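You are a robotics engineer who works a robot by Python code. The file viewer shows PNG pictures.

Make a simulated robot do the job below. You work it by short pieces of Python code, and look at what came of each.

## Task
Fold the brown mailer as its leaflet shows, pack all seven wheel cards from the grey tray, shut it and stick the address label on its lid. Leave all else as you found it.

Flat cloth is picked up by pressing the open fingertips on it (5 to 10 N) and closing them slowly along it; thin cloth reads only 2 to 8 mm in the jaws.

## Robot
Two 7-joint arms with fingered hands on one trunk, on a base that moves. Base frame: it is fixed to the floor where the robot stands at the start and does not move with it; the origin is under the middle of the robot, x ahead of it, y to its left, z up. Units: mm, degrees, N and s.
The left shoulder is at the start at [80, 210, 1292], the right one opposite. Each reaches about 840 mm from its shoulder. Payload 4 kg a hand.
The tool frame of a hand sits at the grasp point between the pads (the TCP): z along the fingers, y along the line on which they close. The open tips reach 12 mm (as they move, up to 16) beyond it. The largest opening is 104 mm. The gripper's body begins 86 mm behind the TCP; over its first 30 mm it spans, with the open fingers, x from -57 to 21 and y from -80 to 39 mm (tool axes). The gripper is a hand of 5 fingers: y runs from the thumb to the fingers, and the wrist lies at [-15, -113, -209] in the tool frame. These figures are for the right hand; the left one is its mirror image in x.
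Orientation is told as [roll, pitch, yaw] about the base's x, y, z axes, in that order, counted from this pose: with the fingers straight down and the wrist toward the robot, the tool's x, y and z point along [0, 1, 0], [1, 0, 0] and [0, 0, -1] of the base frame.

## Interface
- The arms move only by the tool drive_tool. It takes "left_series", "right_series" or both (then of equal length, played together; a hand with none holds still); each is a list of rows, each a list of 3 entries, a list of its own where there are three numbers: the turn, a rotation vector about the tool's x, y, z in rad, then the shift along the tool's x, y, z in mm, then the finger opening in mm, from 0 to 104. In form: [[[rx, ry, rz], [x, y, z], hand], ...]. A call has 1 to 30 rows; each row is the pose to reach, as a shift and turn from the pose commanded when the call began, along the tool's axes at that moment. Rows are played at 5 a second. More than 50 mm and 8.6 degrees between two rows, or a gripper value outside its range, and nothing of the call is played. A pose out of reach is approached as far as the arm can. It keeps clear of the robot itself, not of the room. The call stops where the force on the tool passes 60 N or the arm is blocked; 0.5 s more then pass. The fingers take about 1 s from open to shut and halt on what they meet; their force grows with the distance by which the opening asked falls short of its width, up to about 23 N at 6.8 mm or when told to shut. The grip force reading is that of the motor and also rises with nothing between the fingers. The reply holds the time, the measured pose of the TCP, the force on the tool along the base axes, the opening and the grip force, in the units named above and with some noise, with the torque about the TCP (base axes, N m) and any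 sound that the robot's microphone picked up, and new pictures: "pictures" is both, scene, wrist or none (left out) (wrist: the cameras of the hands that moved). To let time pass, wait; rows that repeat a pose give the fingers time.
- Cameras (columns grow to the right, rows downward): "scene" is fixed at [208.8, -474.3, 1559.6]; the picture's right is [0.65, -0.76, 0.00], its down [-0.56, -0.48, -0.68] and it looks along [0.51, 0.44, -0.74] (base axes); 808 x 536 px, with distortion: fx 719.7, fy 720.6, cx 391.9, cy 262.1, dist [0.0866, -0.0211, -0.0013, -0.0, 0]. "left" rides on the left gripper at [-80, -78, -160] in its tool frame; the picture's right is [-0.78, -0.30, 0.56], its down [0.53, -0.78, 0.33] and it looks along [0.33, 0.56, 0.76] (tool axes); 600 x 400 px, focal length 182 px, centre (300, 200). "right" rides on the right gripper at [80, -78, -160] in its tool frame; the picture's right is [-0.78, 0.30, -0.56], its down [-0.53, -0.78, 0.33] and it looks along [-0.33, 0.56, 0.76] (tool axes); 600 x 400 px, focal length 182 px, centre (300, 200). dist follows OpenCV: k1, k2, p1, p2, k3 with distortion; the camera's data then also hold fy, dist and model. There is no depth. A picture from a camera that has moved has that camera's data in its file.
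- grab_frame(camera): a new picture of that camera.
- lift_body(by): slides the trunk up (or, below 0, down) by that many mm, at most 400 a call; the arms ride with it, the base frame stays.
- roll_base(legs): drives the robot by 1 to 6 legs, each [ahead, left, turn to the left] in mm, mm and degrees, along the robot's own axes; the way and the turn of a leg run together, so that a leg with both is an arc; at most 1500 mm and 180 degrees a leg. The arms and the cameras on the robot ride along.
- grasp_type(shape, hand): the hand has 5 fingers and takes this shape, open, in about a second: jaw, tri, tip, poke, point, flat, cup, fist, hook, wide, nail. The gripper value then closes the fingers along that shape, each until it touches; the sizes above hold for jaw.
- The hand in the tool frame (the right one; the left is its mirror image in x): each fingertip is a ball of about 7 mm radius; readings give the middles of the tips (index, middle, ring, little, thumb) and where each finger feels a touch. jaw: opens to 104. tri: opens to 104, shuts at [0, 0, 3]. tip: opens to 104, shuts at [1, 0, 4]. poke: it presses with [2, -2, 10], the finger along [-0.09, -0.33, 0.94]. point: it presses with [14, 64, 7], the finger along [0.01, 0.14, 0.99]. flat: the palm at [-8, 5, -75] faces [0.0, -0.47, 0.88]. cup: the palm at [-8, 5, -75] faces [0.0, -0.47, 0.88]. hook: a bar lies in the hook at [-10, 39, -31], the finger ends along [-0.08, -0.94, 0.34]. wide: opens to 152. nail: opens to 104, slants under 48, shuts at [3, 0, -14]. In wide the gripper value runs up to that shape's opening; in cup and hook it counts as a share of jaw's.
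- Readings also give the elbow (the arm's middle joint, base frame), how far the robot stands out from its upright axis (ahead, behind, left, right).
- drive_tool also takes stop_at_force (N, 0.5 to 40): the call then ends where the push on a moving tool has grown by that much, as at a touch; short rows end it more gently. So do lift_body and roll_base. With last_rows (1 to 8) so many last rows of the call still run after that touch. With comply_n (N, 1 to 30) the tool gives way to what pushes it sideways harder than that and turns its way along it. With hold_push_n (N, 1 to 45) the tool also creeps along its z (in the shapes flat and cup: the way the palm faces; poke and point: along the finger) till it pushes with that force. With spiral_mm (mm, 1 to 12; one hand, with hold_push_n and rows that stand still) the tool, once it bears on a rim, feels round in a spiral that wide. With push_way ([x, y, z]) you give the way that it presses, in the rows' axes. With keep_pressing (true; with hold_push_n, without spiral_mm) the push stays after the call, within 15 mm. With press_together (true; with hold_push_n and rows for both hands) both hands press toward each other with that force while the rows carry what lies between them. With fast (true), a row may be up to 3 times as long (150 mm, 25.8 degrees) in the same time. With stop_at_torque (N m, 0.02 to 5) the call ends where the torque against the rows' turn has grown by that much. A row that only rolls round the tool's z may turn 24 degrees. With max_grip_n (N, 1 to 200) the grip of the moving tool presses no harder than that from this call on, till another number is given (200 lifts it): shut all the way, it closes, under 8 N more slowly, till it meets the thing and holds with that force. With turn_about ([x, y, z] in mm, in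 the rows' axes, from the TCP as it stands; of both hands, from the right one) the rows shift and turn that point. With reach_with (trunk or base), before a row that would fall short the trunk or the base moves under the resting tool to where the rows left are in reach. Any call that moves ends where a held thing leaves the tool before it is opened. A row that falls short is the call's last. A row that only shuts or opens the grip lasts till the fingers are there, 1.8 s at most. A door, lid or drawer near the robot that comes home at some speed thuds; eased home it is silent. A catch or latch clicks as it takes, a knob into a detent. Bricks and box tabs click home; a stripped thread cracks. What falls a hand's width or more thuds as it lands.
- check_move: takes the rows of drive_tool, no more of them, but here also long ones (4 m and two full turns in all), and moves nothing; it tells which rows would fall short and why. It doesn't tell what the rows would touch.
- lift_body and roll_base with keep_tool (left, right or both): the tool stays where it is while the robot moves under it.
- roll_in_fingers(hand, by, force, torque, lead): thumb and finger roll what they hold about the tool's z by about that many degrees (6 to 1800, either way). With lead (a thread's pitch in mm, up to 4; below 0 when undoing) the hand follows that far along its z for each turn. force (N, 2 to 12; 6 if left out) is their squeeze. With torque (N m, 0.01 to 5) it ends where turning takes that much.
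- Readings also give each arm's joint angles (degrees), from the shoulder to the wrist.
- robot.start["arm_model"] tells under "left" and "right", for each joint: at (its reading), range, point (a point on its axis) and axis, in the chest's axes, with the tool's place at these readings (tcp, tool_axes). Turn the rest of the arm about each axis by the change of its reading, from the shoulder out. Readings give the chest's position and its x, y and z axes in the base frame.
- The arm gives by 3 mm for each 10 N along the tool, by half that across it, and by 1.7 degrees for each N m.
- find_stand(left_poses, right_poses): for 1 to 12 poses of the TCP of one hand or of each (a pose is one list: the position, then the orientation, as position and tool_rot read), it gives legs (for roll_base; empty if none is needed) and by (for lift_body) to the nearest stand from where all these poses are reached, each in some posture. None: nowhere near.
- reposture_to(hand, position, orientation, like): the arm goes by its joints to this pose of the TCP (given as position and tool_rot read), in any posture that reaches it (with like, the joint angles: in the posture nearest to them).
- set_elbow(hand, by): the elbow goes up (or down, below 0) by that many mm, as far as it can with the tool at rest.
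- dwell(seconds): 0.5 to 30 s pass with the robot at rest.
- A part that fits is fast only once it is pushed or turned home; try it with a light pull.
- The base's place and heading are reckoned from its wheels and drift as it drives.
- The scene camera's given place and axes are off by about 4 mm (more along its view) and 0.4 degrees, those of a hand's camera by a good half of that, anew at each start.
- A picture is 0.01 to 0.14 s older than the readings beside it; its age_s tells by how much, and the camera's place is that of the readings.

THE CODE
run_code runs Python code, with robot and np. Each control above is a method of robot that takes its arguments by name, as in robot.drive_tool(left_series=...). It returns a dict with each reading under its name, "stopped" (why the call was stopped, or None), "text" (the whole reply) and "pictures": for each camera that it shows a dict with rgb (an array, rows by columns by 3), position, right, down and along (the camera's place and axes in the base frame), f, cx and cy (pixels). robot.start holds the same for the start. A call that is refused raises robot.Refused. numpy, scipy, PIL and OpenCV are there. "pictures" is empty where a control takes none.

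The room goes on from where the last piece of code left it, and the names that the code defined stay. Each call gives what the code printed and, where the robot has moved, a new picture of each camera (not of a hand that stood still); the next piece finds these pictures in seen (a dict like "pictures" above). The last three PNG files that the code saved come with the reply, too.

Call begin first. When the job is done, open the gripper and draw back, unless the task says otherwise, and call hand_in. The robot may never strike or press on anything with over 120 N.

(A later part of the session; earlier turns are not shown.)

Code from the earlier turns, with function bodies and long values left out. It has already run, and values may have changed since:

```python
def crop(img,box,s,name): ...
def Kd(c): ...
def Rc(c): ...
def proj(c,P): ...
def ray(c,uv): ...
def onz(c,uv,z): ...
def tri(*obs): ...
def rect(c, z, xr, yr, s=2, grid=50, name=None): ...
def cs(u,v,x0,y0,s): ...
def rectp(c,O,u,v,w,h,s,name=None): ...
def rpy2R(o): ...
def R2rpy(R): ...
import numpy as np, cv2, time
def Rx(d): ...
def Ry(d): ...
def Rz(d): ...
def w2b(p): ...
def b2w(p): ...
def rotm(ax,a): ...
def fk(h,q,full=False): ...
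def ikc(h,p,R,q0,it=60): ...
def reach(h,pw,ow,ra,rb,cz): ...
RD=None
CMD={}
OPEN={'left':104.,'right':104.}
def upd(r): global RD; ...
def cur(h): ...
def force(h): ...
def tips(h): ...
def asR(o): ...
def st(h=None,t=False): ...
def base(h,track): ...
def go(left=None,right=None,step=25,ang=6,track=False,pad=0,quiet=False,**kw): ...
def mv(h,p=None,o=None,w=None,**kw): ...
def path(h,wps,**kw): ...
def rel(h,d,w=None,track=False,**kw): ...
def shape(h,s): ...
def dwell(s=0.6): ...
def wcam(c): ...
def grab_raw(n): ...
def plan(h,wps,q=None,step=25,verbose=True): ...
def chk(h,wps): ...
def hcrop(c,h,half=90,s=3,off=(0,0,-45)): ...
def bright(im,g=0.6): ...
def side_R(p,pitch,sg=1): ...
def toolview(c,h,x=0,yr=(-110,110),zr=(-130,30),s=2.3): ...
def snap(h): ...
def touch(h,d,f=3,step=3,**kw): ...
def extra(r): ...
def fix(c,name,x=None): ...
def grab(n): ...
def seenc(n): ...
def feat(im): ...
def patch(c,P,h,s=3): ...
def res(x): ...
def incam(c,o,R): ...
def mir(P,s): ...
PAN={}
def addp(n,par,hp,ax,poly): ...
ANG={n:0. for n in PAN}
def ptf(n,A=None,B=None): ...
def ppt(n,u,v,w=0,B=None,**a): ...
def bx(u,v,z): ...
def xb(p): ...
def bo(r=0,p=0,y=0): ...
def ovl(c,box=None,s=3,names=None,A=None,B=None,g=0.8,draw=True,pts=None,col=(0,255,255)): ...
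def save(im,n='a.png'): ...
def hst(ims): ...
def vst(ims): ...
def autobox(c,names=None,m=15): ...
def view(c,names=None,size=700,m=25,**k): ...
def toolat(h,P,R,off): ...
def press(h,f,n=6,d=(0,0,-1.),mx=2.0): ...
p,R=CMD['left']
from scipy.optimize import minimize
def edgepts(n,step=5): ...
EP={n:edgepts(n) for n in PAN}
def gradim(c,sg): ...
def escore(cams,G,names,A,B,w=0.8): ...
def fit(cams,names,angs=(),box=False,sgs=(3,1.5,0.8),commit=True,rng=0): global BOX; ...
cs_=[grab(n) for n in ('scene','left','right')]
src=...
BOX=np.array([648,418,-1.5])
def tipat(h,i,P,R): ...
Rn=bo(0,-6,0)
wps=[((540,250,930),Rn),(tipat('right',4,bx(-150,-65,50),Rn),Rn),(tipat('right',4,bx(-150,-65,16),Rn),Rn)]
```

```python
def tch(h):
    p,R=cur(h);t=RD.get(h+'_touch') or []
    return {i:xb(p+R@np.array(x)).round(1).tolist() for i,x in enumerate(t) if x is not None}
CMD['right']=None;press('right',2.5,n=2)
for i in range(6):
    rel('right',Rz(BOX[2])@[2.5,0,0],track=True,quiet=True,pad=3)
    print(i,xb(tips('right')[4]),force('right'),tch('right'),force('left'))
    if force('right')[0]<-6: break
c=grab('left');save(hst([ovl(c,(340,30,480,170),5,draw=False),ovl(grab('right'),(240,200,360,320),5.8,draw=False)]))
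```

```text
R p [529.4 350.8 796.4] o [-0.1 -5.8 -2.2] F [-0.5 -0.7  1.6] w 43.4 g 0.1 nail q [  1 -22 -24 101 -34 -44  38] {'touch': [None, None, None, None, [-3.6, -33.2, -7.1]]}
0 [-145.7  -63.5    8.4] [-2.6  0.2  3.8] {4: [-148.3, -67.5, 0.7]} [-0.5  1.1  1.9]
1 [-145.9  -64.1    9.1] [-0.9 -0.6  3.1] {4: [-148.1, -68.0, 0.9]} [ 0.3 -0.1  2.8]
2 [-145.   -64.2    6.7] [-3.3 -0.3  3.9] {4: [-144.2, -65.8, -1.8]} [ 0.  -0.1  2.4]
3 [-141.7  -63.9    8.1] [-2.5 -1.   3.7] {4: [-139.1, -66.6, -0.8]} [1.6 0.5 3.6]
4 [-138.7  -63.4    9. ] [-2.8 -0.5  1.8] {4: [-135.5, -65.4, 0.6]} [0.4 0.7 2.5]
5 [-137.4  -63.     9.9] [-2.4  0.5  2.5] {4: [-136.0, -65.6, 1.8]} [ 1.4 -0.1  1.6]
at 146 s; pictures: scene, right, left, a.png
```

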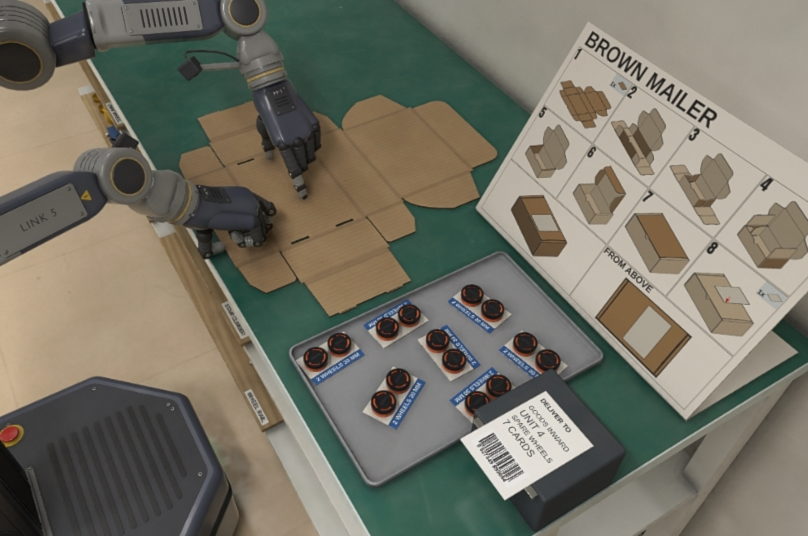

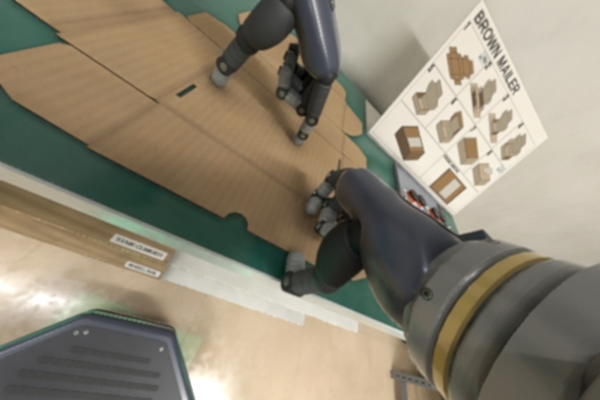

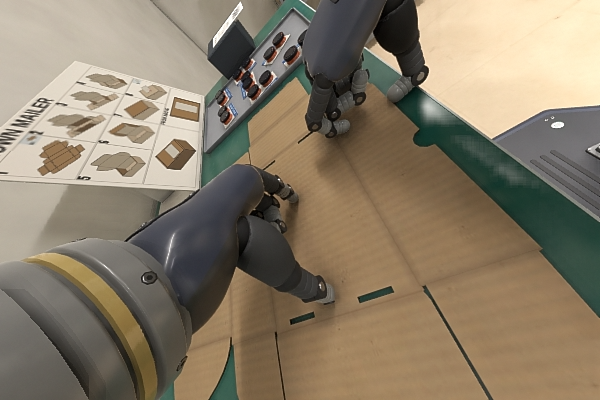

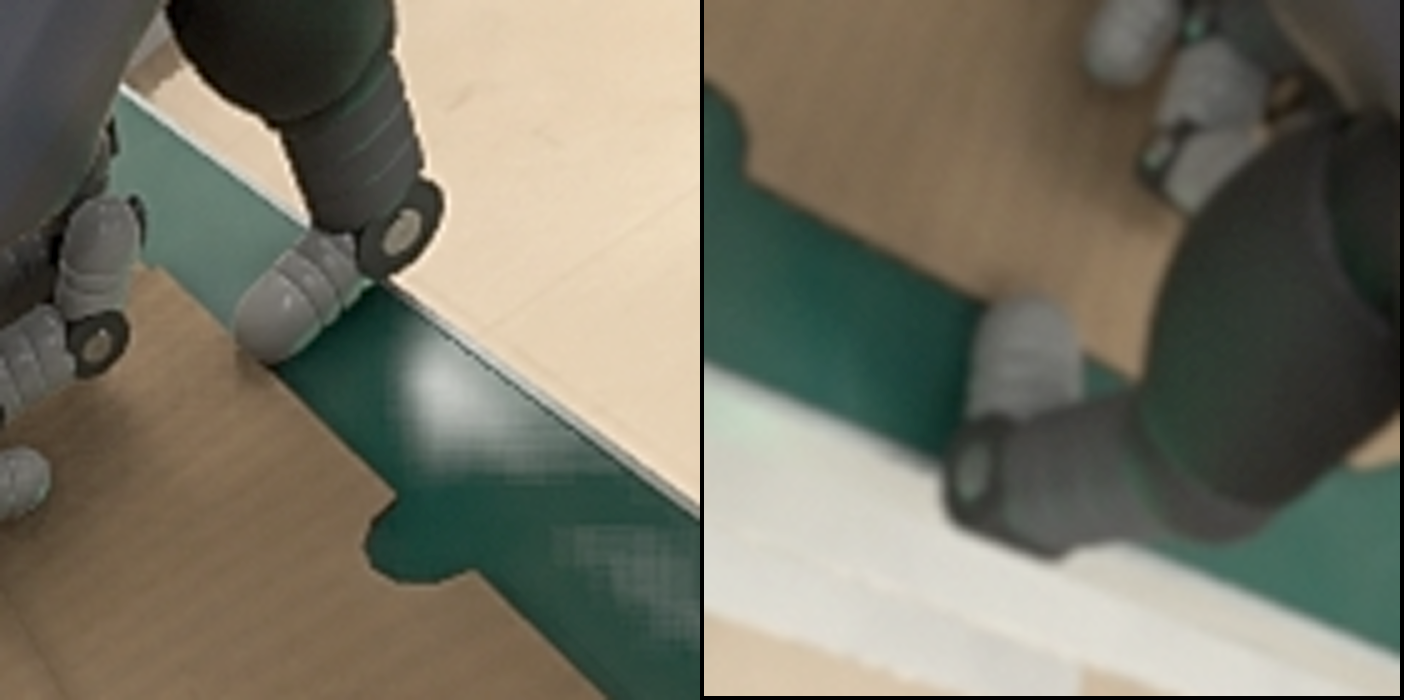

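```python
def hold(h,f=12,n=8,way=(0,0,-1.)):
    p,R=cur(h);kw={h+'_series':[[[0,0,0],[0,0,0],OPEN[h]]]*n}
    r=upd(robot.drive_tool(hold_push_n=f,keep_pressing=True,push_way=(R.T@np.array(way,float)).tolist(),**kw));extra(r);CMD[h]=None;st(h)
hold('left',14)
cs_=[grab(n) for n in ('scene','left','right')]
fit(cs_,list(PAN),box=True,sgs=(6,3,1.5,.8))
for i in range(4):
    rel('right',Rz(BOX[2])@[1.5,0,0],track=True,quiet=True,pad=3)
    print(i,xb(tips('right')[4]),force('right'),tch('right'),force('left'))
    if force('right')[0]<-6: break
for i in range(5):
    rel('right',Rz(BOX[2])@[0.4,0,2],track=True,quiet=True,pad=3)
    print('up',i,xb(tips('right')[4]),force('right'),tch('right'),force('left'))
c=grab('left');save(hst([ovl(c,(340,30,480,170),5,draw=False),ovl(grab('right'),(240,200,360,320),5.8,draw=False)]))
```

```text
L p [659.8 445.4 811.7] o [  0.3  -1.3 -87.6] F [-1.9  4.3 15.7] w 88.7 g 0.0 tip q [-12  30   0  55  38 -77 -82] {'touch': [[-3.6, 54.0, 11.5], None, None, None, [-2.3, -61.6, 7.4]]}
fit {} BOX [657.8 415.2  -0.3] score 0.61
0 [-146.9  -62.9    9.4] [-0.6 -0.6  3.5] {4: [-148.6, -66.8, 0.9]} [-1.8  5.7 13.3]
1 [-144.   -61.6    7.6] [-3.4  0.1  1.6] {4: [-141.3, -65.4, -0.1]} [-1.1  2.7 14.5]
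2 [-143.3  -63.5    8.5] [-4.6  0.1  2. ] {4: [-139.3, -65.8, 0.1]} [-0.1  2.3 13.8]
3 [-141.9  -65.3    8.3] [-6.2 -1.5  3. ] {4: [-137.6, -68.0, 0.8]} [ 1.8  0.8 13.4]
up 0 [-139.3  -62.7    8. ] [-5.1 -1.1  0.6] {4: [-133.7, -64.0, 0.4]} [ 2.9  0.5 12.5]
up 1 [-139.9  -64.6    9.5] [-4.5 -1.2 -0.2] {4: [-134.6, -66.1, 1.3]} [ 0.6 -0.1 13. ]
up 2 [-140.2  -64.9   12.5] [-4.5 -0.4 -1. ] {4: [-134.8, -67.3, 4.6]} [ 1.6  0.3 12.9]
up 3 [-139.1  -63.9   13.8] [-5.5 -1.2 -1.3] {4: [-133.6, -66.8, 6.7]} [ 3.9  1.3 13.1]
up 4 [-139.1  -63.8   15.8] [-4.  -0.  -1.7] {4: [-134.2, -66.5, 8.8]} [ 1.5  0.6 12.6]
at 160 s; pictures: scene, right, left, a.png
```

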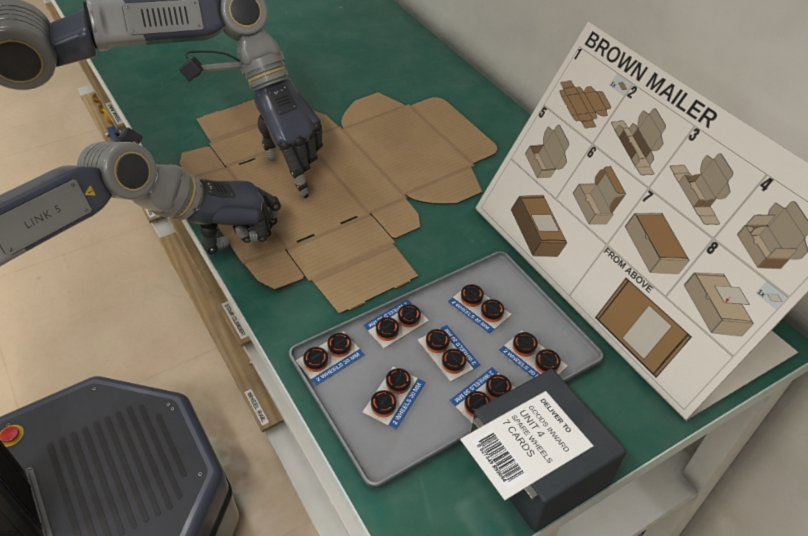

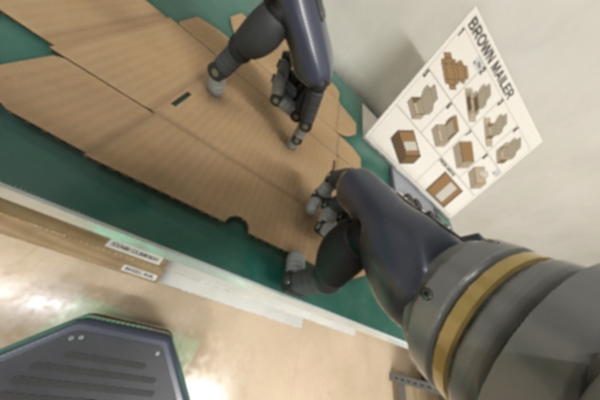

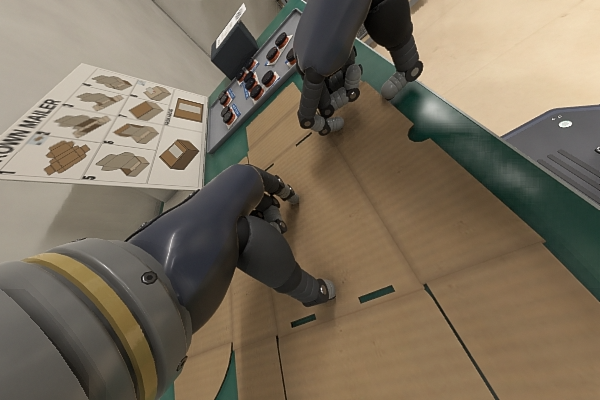

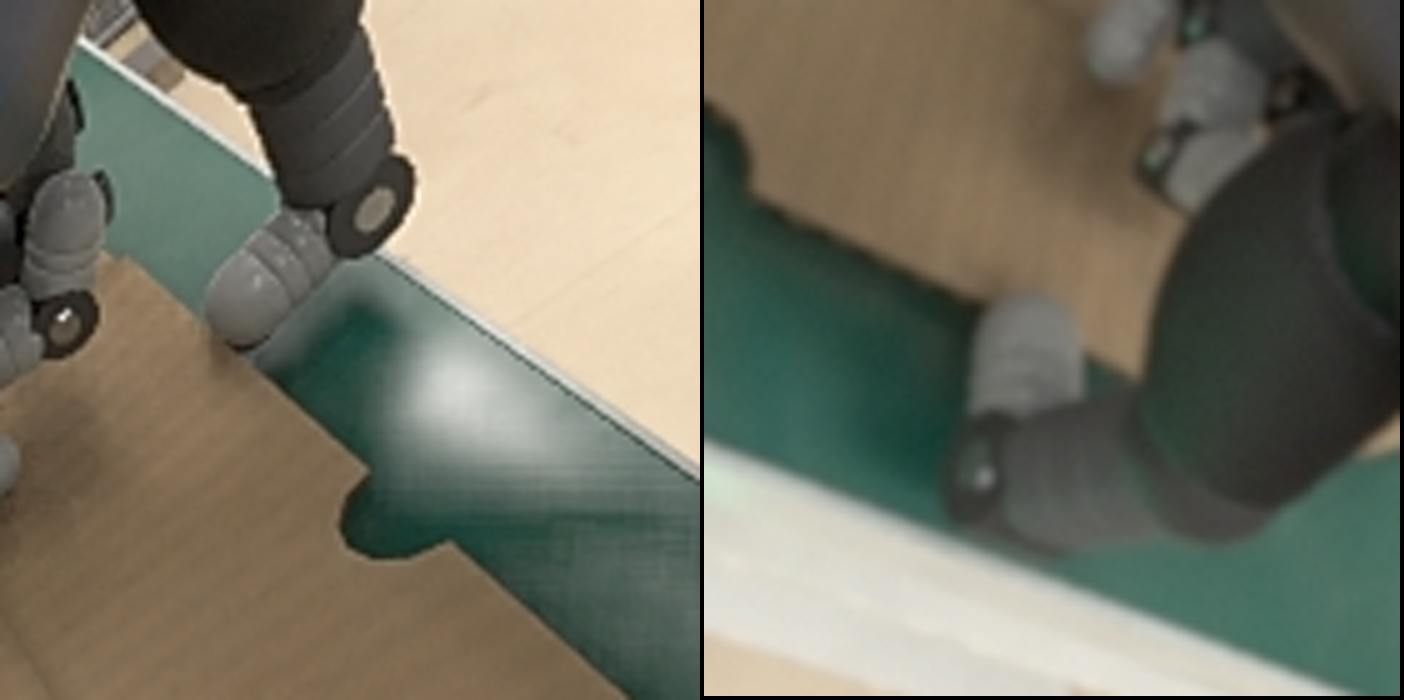

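```python
ANG['F']=7
cs_=[grab(n) for n in ('scene','left','right')]
fit(cs_,list(PAN),angs=['F'],box=True,sgs=(3,1.5,.8))
def fb(h): return force(h)@Rz(BOX[2])
def arcstep(h,th,dth,r,er0,ft=4.5,gain=0.35):
    # er0: flat direction from hinge to edge (box axes)
    er0=np.array(er0,float);z=np.array([0,0,1.])
    e=lambda t: er0*np.cos(np.radians(t))+z*np.sin(np.radians(t))
    F=fb(h);fr=F@e(th)
    d=r*(e(th+dth)-e(th))+e(th)*np.clip((fr-ft)*gain,-1.2,1.2)
    rel(h,Rz(BOX[2])@d,track=True,quiet=True,pad=3)
    F=fb(h);t=th+dth
    print('th %.0f fr %.1f ft %.1f'%(t,F@e(t),F@e(t+90)),tch(h))
    return t
th=ANG['F']
for i in range(9):
    th=arcstep('right',th,4,68,(-1,0,0))
    if not tch('right'): break
ANG['F']=th
cs_=[grab(n) for n in ('scene','left','right')]
fit(cs_,list(PAN),angs=['F'],box=True,rng=12)
save(hst([view(cs_[0]),view(cs_[1],size=800)]))
```

```text
fit {'F': 4.4} BOX [662.6 416.2   0.8] score 0.61
th 8 fr -0.3 ft -0.5 {}
fit {'F': -0.0} BOX [662.2 415.    1.1] score 0.62
at 164 s; pictures: scene, right, a.png
```

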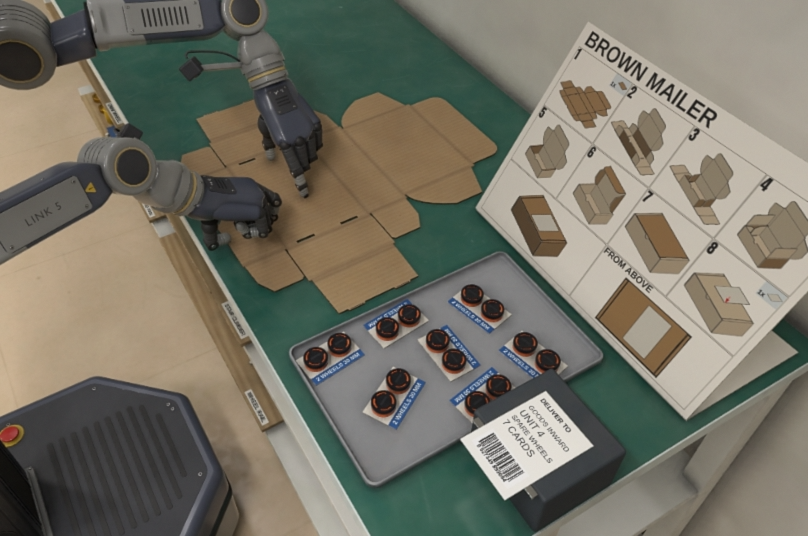

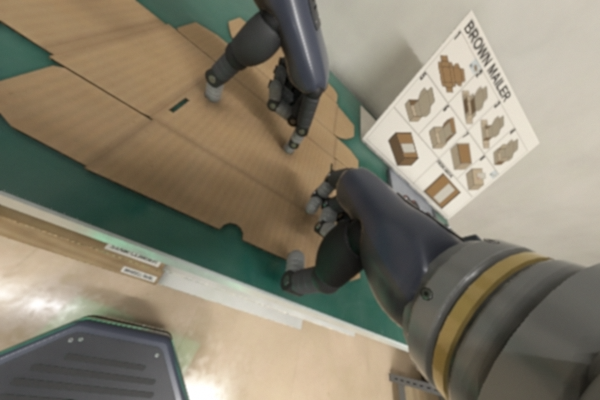

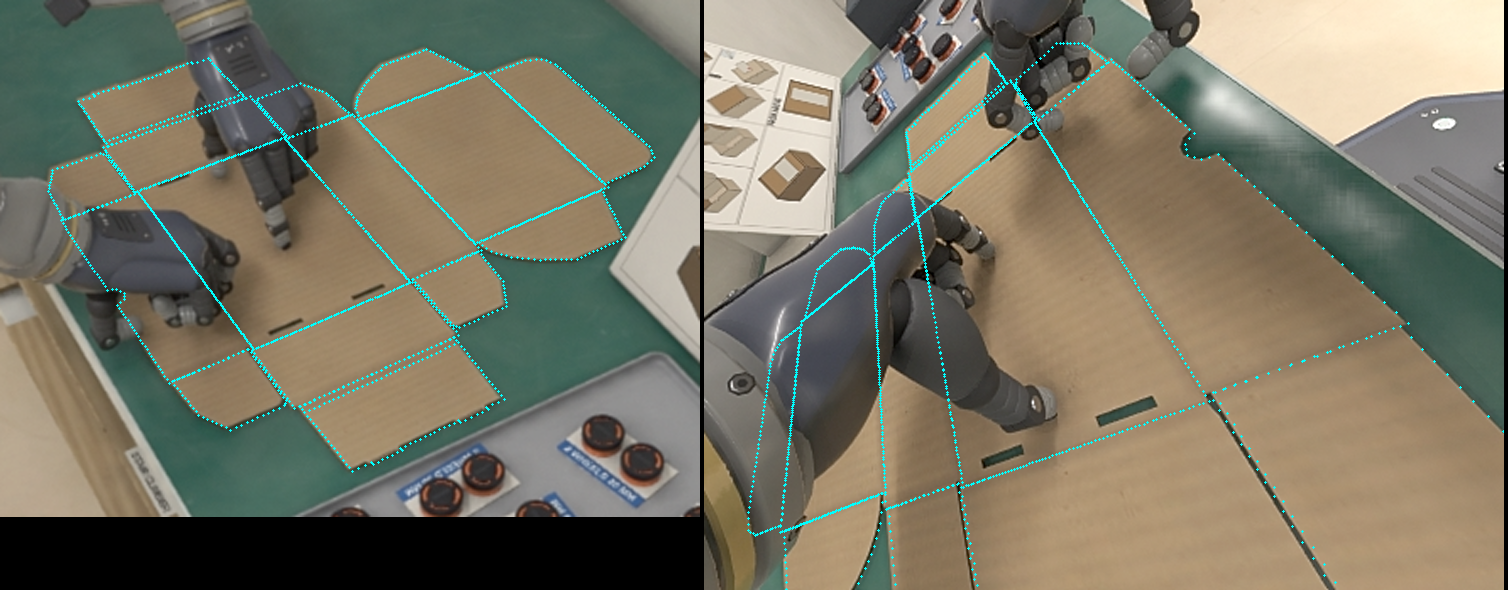

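```python
ANG['F']=0
go(left=[(cur('left')[0]+[0,0,50],None),(bx(-10,110,80),bo(0,0,0))],right=[(cur('right')[0]+[0,0,50],None),(bx(-10,-110,80),bo(0,0,0))],quiet=True)
shape('left','flat');shape('right','flat');dwell(0.6)
print(RD['left_fingertips'],RD['right_fingertips'])
Rf=bo(0,0,0)
go(left=[(tipat('left',1,bx(45,85,40),Rf),Rf),(tipat('left',1,bx(45,85,20),Rf),Rf)],right=[(tipat('right',1,bx(45,-85,40),Rf),Rf),(tipat('right',1,bx(45,-85,20),Rf),Rf)],pad=1)
for h in ('left','right'):
    r=touch(h,(0,0,-16),step=2,f=2.5);press(h,4,n=3);print(tch(h))
```

```text
[[-11.3, 93.9, -22.1], [11.2, 106.5, -19.5], [34.1, 97.7, -24.3], [55.2, 75.4, -34.3], [-41.6, 56.3, -46.9]] [[12.2, 95.4, -23.5], [-10.4, 106.6, -20.2], [-33.6, 97.2, -24.7], [-55.5, 75.6, -36.9], [40.5, 57.7, -47.4]]
L p [598.1 489.8 801. ] o [ 0.5 -0.1  1.2] F [ 0.  -0.3 -0.6] w 0.2 g 0.1 flat q [-30   1  -3  89 -23 -60  40] {}
R p [604.3 338.6 801.2] o [-0.4  0.   1.3] F [0.9 0.3 0.3] w 95.9 g 0.1 flat q [  2  -4 -20  93 -14 -54  21] {}
  >> stopped in row 8 (left hand): the force on the tool changed by as much as was asked; the commanded pose now li
L p [598.3 488.8 787.1] o [ 0.3 -0.4  1.2] F [-0.4 -0.   2.1] w 0.2 g 0.0 flat q [-30   1  -3  86 -24 -57  42] {'touch': [None, [11.1, 106.3, -14.2], None, None, None]}
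   tip0 [691.3 478.4 810.4] [-12.2, 92.9, -22.7]
L p [599.7 488.8 787.4] o [ 0.2 -0.6  1.1] F [-0.8 -0.5  3.4] w 95.9 g 0.1 flat q [-30   1  -3  86 -24 -57  42] {'touch': [None, [11.3, 106.6, -13.8], None, None, None]}
{1: [45.4, 86.2, 2.4]}
  >> stopped in row 8 (right hand): the force on the tool changed by as much as was asked; the commanded pose now l
R p [604.7 338.7 787.9] o [-0.6 -0.5  1.4] F [ 0.5 -0.5  2.5] w 95.9 g 0.0 flat q [  2  -5 -20  91 -16 -51  22] {'touch': [None, [-10.1, 105.6, -15.5], None, None, None]}
   tip0 [699.9 354.  813.1] [12.7, 95.8, -24.5]
R p [604.9 339.  787.8] o [-0.6 -0.8  1.3] F [-0.1 -0.8  3.5] w 95.9 g 0.1 flat q [  2  -5 -20  91 -16 -51  22] {'touch': [None, [-10.9, 106.8, -13.6], None, None, None]}
{1: [47.9, -85.3, 3.0]}
at 184 s; pictures: scene, right, left
```

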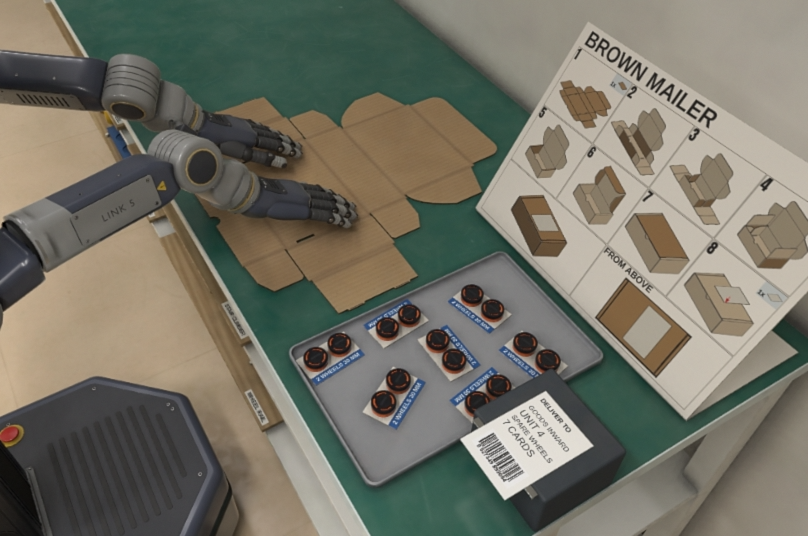

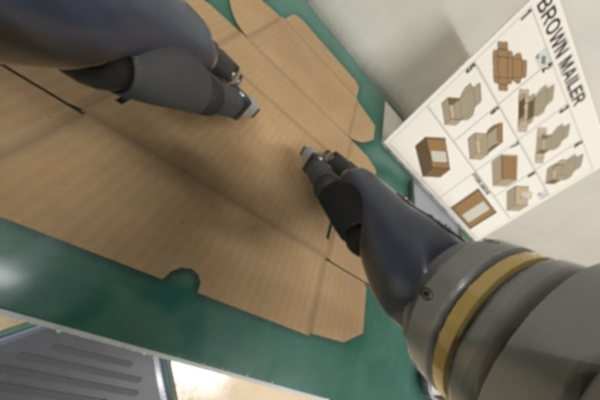

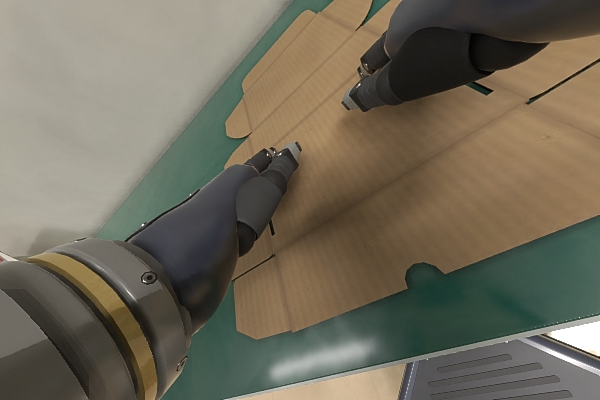

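```python
def drag(d,rot=0,step=4):
    global BOX
    c=np.r_[BOX[:2],0];d=np.r_[d,0];a={}
    for h in ('left','right'):
        p,R=CMD[h];a[h]=(c+d+Rz(rot)@(p-c),Rz(rot)@R)
    go(**a,track=True,step=step)
    BOX=BOX+[d[0],d[1],rot]
def look(names=None,angs=(),box=True,cams=('scene','left','right'),show=(0,1),size=700,**k):
    global cs_
    cs_=[grab(n) for n in cams]
    if box or angs: fit(cs_,list(names or PAN),angs=list(angs),box=box,**k)
    if show: save(hst([view(cs_[i],size=size) for i in show]))
drag([-25,12],-0.5)
look(sgs=(8,4,2,1),show=(0,))
```

```text
L p [575.5 500.9 787. ] o [ 0.3 -0.8  0.6] F [-1.   0.2  0.2] w 95.9 g 0.0 flat q [-30  -5  -3  91 -25 -56  42] {'touch': [None, [11.0, 107.5, -13.7], None, None, None]}
R p [580.6 351.  787.8] o [-0.4 -0.9  0.7] F [ 1.2 -0.3  2.4] w 95.9 g 0.1 flat q [  0  -9 -22  94 -20 -51  27] {'touch': [None, [-9.8, 106.2, -14.8], None, None, None]}
fit {} BOX [653.1 420.8   0.1] score 0.58
at 186 s; pictures: scene, right, left, a.png
```

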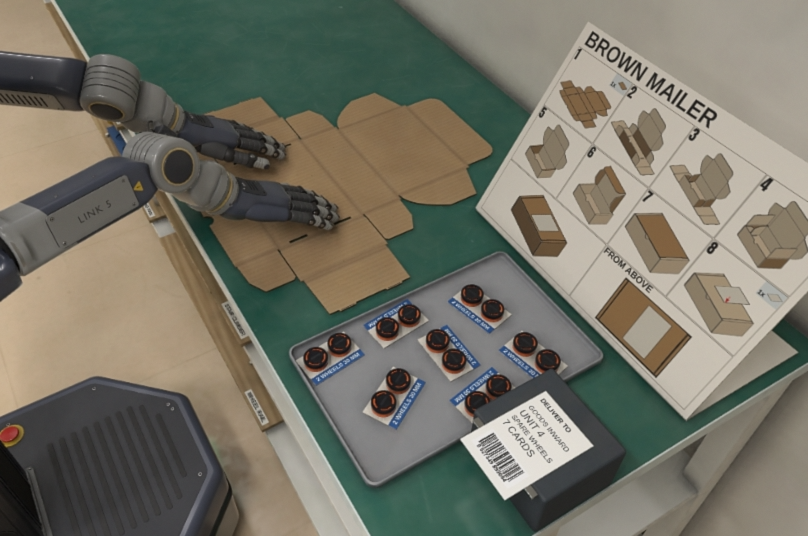

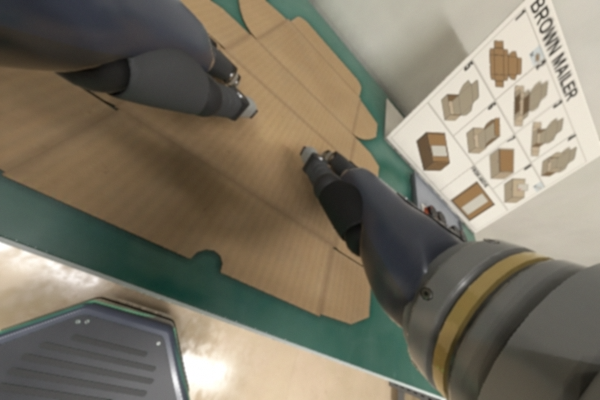

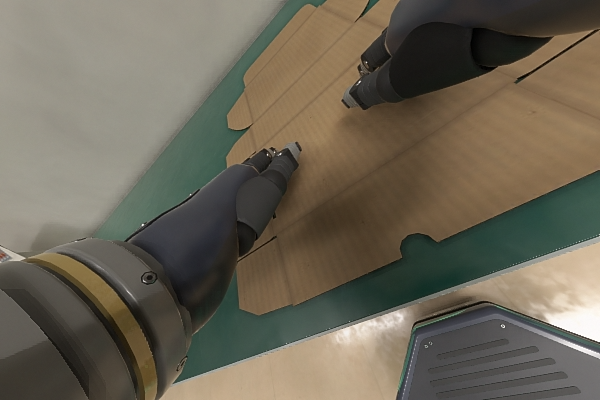

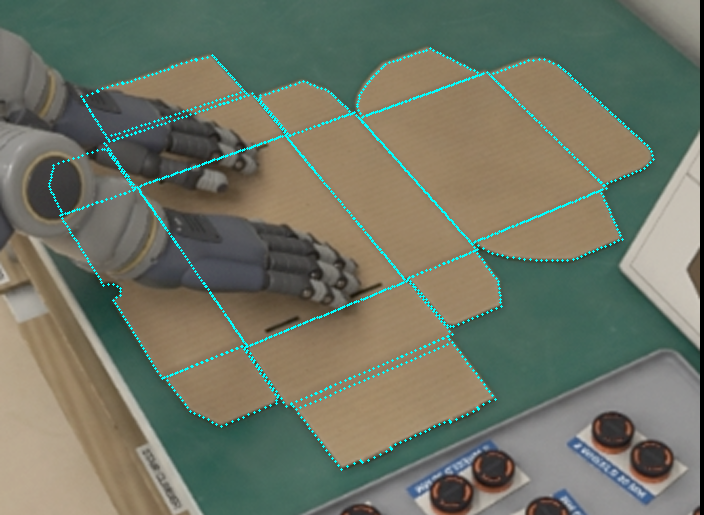

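```python
def drag(d,rot=0,step=4,f=7):
    global BOX
    c=np.r_[BOX[:2],0];d=np.r_[d,0];a={}
    for h in ('left','right'):
        p,R=cur(h);a[h]=[(p,R)]*5+[(c+d+Rz(rot)@(p-c),Rz(rot)@R)]
    go(**a,step=step,hold_push_n=f,push_way=[0,0,1])
    BOX=BOX+[d[0],d[1],rot]
drag([-30,14],0)
look(sgs=(8,4,2,1),show=(0,))
```

```text
L p [548.  513.9 780.5] o [ 0.3 -2.5  0.3] F [ 2.5 -0.2  7.7] w 0.0 g 0.0 flat q [-30 -12  -4  94 -28 -52  45] {'touch': [None, [11.4, 107.5, -16.9], None, None, None]}
R p [551.7 363.6 783.4] o [-0.2 -1.9  0.5] F [ 2.2 -0.9  9.1] w 95.9 g 0.1 flat q [ -1 -14 -24  96 -26 -49  33] {'touch': [None, [-11.4, 107.0, -16.4], None, None, None]}
fit {} BOX [629.6 424.2  -0.2] score 0.32
at 189 s; pictures: scene, right, left, a.png
```

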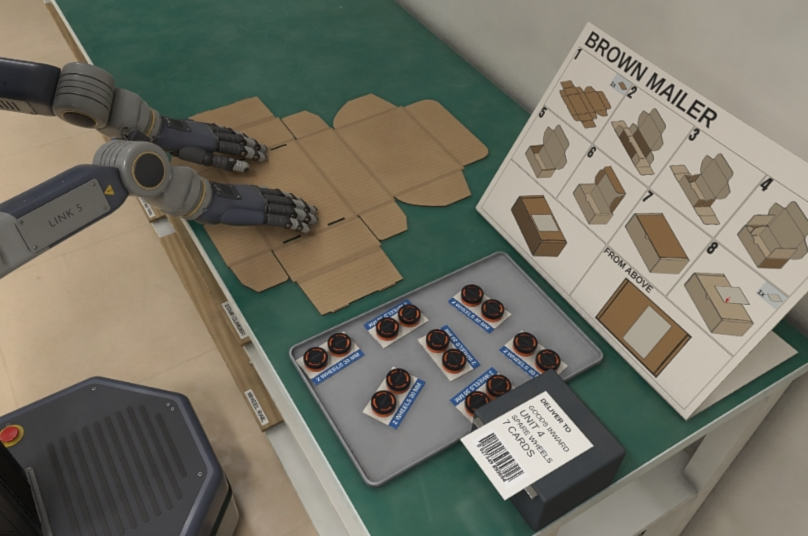

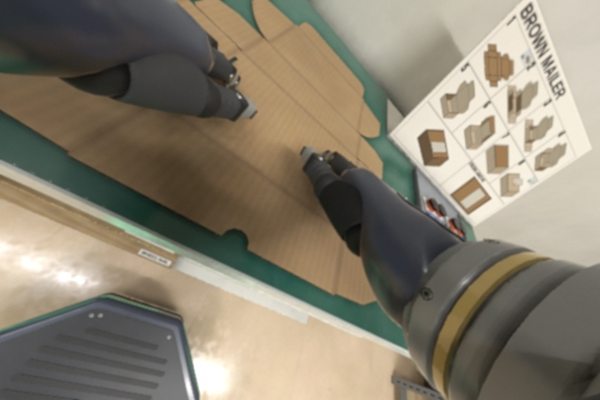

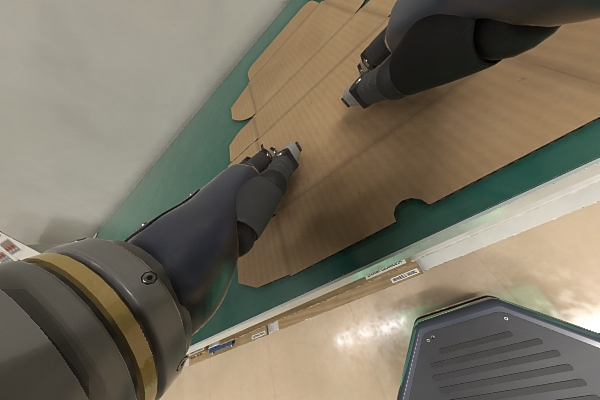

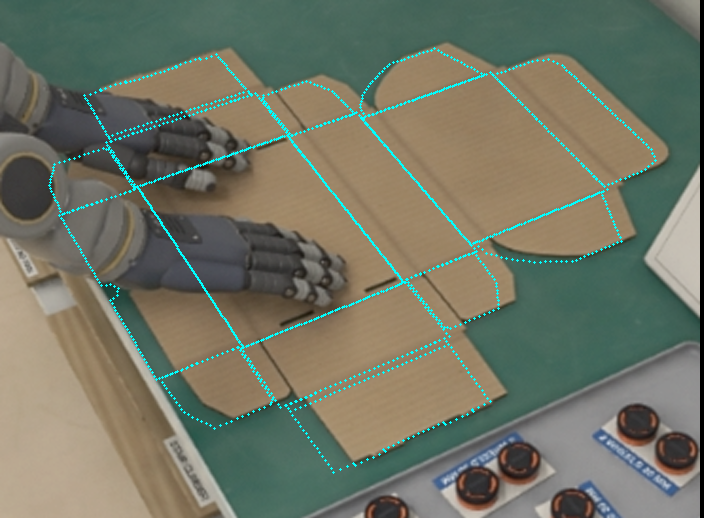

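```python
go(left=[(cur('left')[0]+[0,0,50],None),(bx(0,200,90),bo(0,0,0))],right=[(cur('right')[0]+[0,0,50],None),(bx(0,-190,90),bo(0,0,0))],quiet=True)
shape('left','point');shape('right','point');dwell(0.6)
BOX=np.array([643,426,-0.2])
look(sgs=(6,3,1.5,.8),show=None)
print(RD['left_fingertips'],RD['right_fingertips'])
Rp=bo(0,5,0)
go(left=[(tipat('left',0,bx(82,205,50),Rp),Rp),(tipat('left',0,bx(82,205,16),Rp),Rp)],right=[(tipat('right',0,bx(86,-186,50),Rp),Rp),(tipat('right',0,bx(86,-186,16),Rp),Rp)],pad=1)
for h in ('left','right'):
    r=touch(h,(0,0,-14),step=2,f=2);print(tch(h),xb(tips(h)[0]))
look(show=(1,2))
```

```text
fit {} BOX [639.5 424.3  -0.6] score 0.65
[[-13.8, 64.2, 0.2], [10.1, -7.3, -58.1], [25.2, -8.6, -62.0], [37.8, -10.1, -67.2], [-17.0, 31.1, -27.4]] [[14.0, 63.2, 0.8], [-10.3, -6.9, -57.7], [-24.5, -10.7, -62.0], [-36.7, -10.1, -66.5], [17.7, 31.2, -26.5]]
L p [658.1 642.  823.5] o [-0.1  5.  -0.9] F [ 0.6  0.2 -1.1] w 95.9 g 0.1 point q [-13   8  16  88   0 -64  -4] {}
R p [659.3 224.  819. ] o [-0.3  5.  -0.8] F [-0.3 -0.1 -0.3] w 0.0 g 0.2 point q [ 11   8  -7  88   2 -63  -3] {}
  >> stopped in row 7 (left hand): the force on the tool changed by as much as was asked; the commanded pose now li
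L p [657.4 642.5 810.8] o [-0.3  4.9 -0.8] F [0.1 0.9 0.9] w 0.1 g 0.1 point q [-13   8  15  86   0 -61  -4] {'touch': [[-14.0, 62.3, 6.4], None, None, None, None]}
   tip0 [721.2 627.8 805.2] [-13.8, 64.2, 0.2]
{0: [77.3, 204.1, -0.8]} [ 79.8 204.3   5.2]
  >> stopped in row 6 (right hand): the force on the tool changed by as much as was asked; the commanded pose now l
R p [659.  223.2 810.3] o [-0.3  4.9 -0.7] F [-0.2  0.8  0.9] w 96.1 g 0.1 point q [ 11   7  -7  86   2 -61  -3] {'touch': [[13.0, 62.8, 7.1], None, None, None, None]}
   tip0 [721.8 235.6 804.9] [13.2, 62.8, 0.0]
{0: [83.5, -188.1, -2.2]} [  84.1 -187.8    4.9]
fit {} BOX [639.5 425.   -0.6] score 0.5
at 201 s; pictures: scene, right, left, a.png
```

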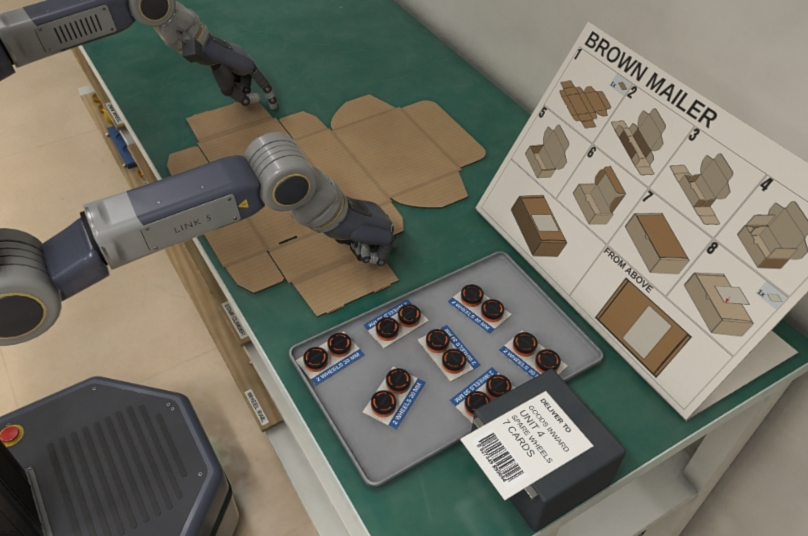

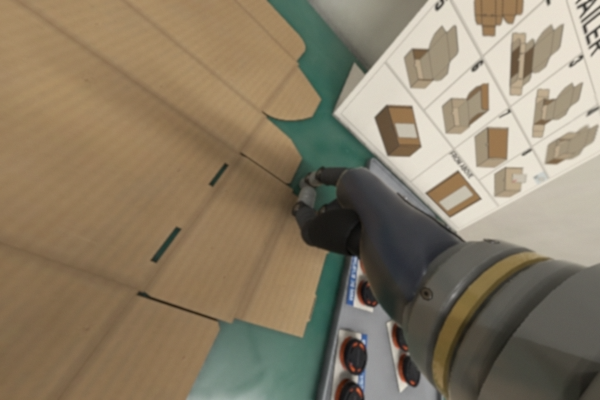

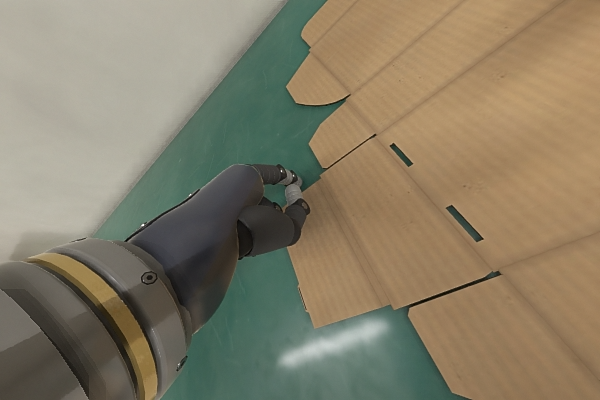

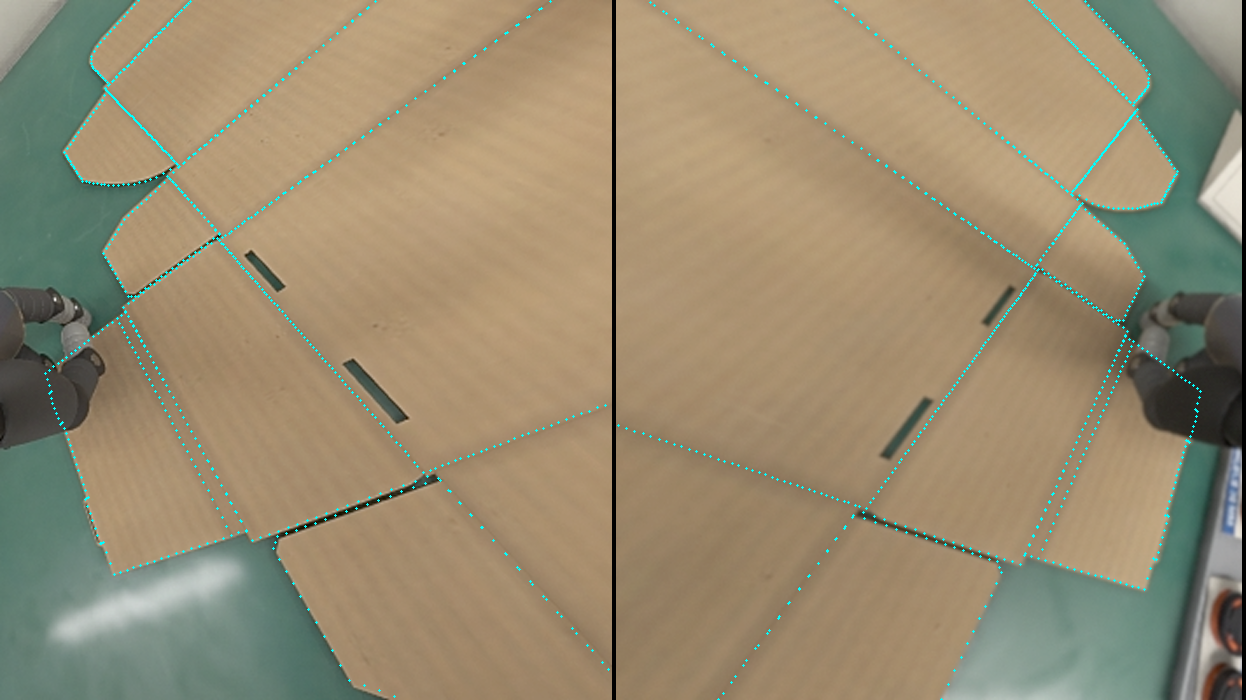

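```python
pl,Rl=cur('left');pr,Rr_=cur('right')
dl=np.array([-8,0,0.5]);dr=np.array([-11.5,3.5,0.5]);D=np.array([-50,28,0])
go(left=[(pl+dl,),(pl+dl+D,)],right=[(pr+dr,),(pr+dr+D,)],step=4,stop_at_force=10)
BOX=BOX+[-50,26,0]
look(sgs=(8,4,2,1),show=(0,1))
print([xb(tips(h)[0]) for h in ('left','right')])
```

```text
L p [600.2 671.2 811.5] o [-0.2  5.  -0.8] F [ 0.  -0.3  0.4] w 0.1 g 0.1 point q [-11  -3  17  96   6 -61  -8] {'touch': [[-13.7, 62.6, 6.0], None, None, None, None]}
R p [598.  255.6 810.8] o [-0.3  4.9 -0.8] F [0.6 0.  0.5] w 96.1 g 0.0 point q [  8  -5  -9  98  -2 -61   2] {'touch': [[15.6, 61.4, 3.6], None, None, None, None]}
fit {} BOX [591.1 451.7  -0.3] score 0.48
[array([ 70. , 205.4,   5.8]), array([  69.7, -183.4,    5.5])]
at 206 s; pictures: scene, right, left, a.png
```

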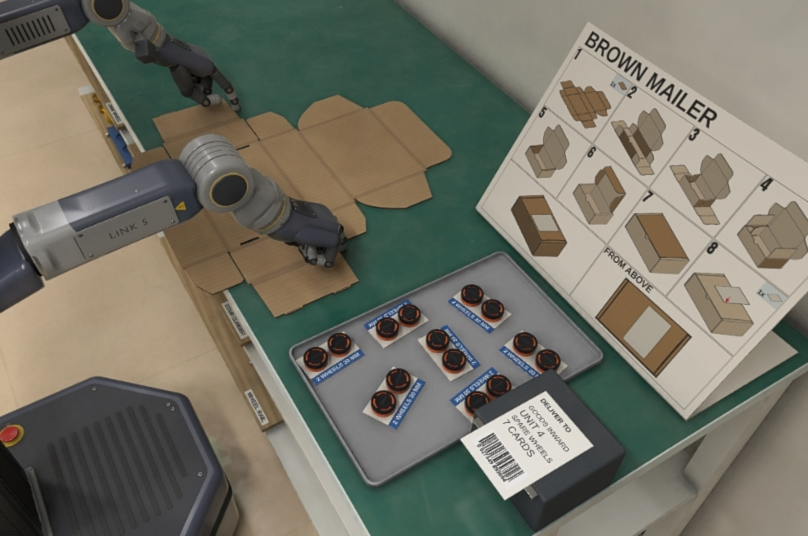

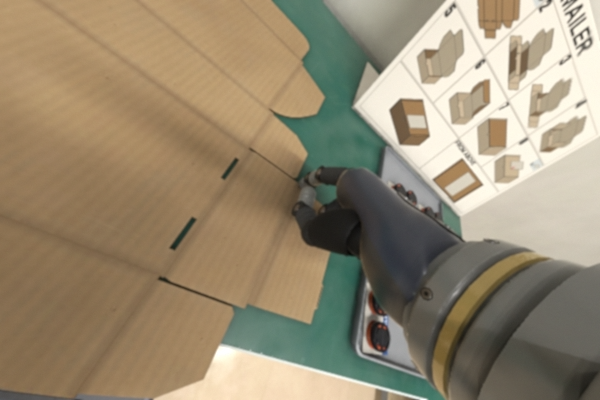

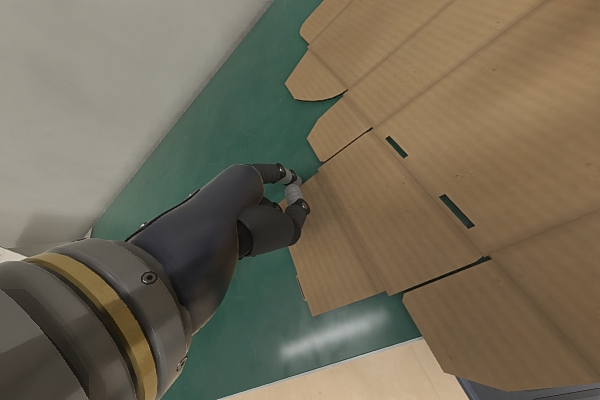

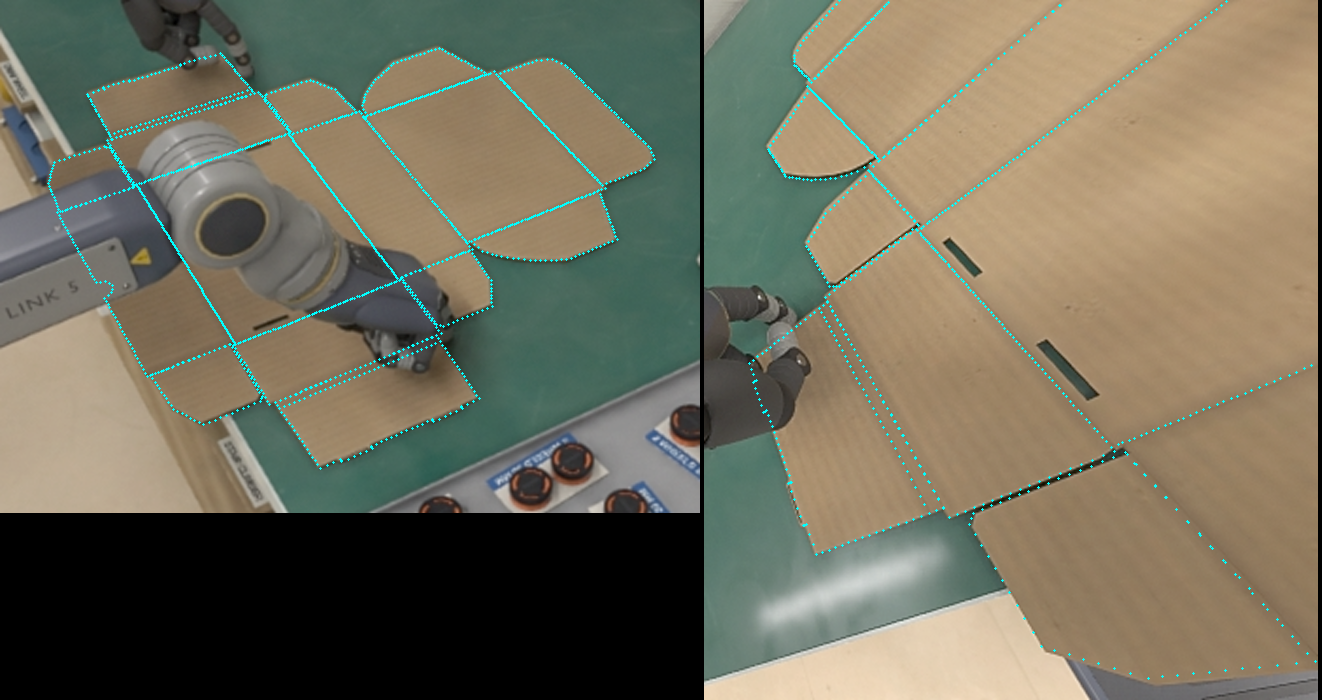

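```python
go(left=[(cur('left')[0]+[3,0,60],None)],right=[(cur('right')[0]+[3,0,80],None)],quiet=True)
shape('right','nail');mv('right',w=46,pad=4,quiet=True)
IDX={'left':np.array([-13.8,63.3,0.]),'right':np.array([13.8,63.3,0.])}
def ptat(h,P,R): return toolat(h,P,R,IDX[h])
Rh=bo(0,10,-60)
wl=[(ptat('left',bx(-5,25,60),Rh),Rh),(ptat('left',bx(-5,25,17),Rh),Rh)]
plan('left',wl);path('left',wl,pad=1)
r=touch('left',(0,0,-14),step=2,f=2);hold('left',16,n=12);print(RD['left_fingertips'][0],tch('left'))
THB=np.array([1.,-30.2,-14.6])
Rn=bo(0,-25,0)
wr=[(toolat('right',bx(-160,-100,70),Rn,THB),Rn),(toolat('right',bx(-160,-30,40),Rn,THB),Rn),(toolat('right',bx(-160,-30,-12),Rn,THB),Rn)]
plan('right',wr);chk('right',wr)
```

```text
plan [567. 538. 871.] q [-17.   8.   9.  99.  20. -90. -50.] err 0.0 0.0 elbow [263. 645. 992.] wrist [ 543.  611. 1097.]
  plan [567. 538. 828.] q [-17.   6.   9.  93.  21. -82. -53.] err 0.0 0.0 elbow [251. 648. 992.] wrist [ 543.  611. 1054.]
L p [565.  536.4 829.1] o [  0.2  10.1 -60.4] F [ 0.3 -0.2 -0.4] w 95.7 g 0.0 point q [-17   5   8  94  20 -82 -52] {}
  >> stopped in row 7 (left hand): the force on the tool changed by as much as was asked; the commanded pose now li
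L p [565.8 536.  820.5] o [  0.4   9.8 -60.2] F [0.7 1.2 1.7] w 95.7 g 0.1 point q [-17   4   8  92  21 -80 -53] {'touch': [[-14.4, 63.7, 5.9], None, None, None, None]}
   tip0 [583.8 476.2 810.3] [-14.1, 61.6, -0.4]
L p [568.6 535.9 816.9] o [  0.3   7.8 -60.5] F [-3.8  4.2 14.6] w 0.0 g 0.0 point q [-16   4   9  91  23 -78 -55] {'touch': [[-15.2, 68.8, 4.7], None, None, None, None]}
[-14.5, 64.0, -0.5] {0: [-2.6, 17.9, 2.8]}
  plan [464. 351. 870.] q [ 30. -59. -24. 113. -59.   4.  33.] err 0.2 0.1 elbow [   8.  358. 1152.] wrist [ 273.  337. 1011.]
  plan [464. 421. 840.] q [ 49. -65. -30. 100. -52.  17.  10.] err 0.3 0.2 elbow [  50.  436. 1180.] wrist [273. 407. 981.]
  plan [464. 421. 788.] q [ 52. -59. -27.  88. -50.  23.   9.] err 0.0 0.0 elbow [  73.  439. 1151.] wrist [273. 407. 929.]
every row is in reach
right fingertips at the last pose, as now bent (base frame): [[597.0, 240.0, 812.0], [551.0, 246.0, 828.0], [540.0, 234.0, 834.0], [533.0, 223.0, 839.0], [544.0, 259.0, 787.0]]
at 218 s; pictures: scene, right, left
```

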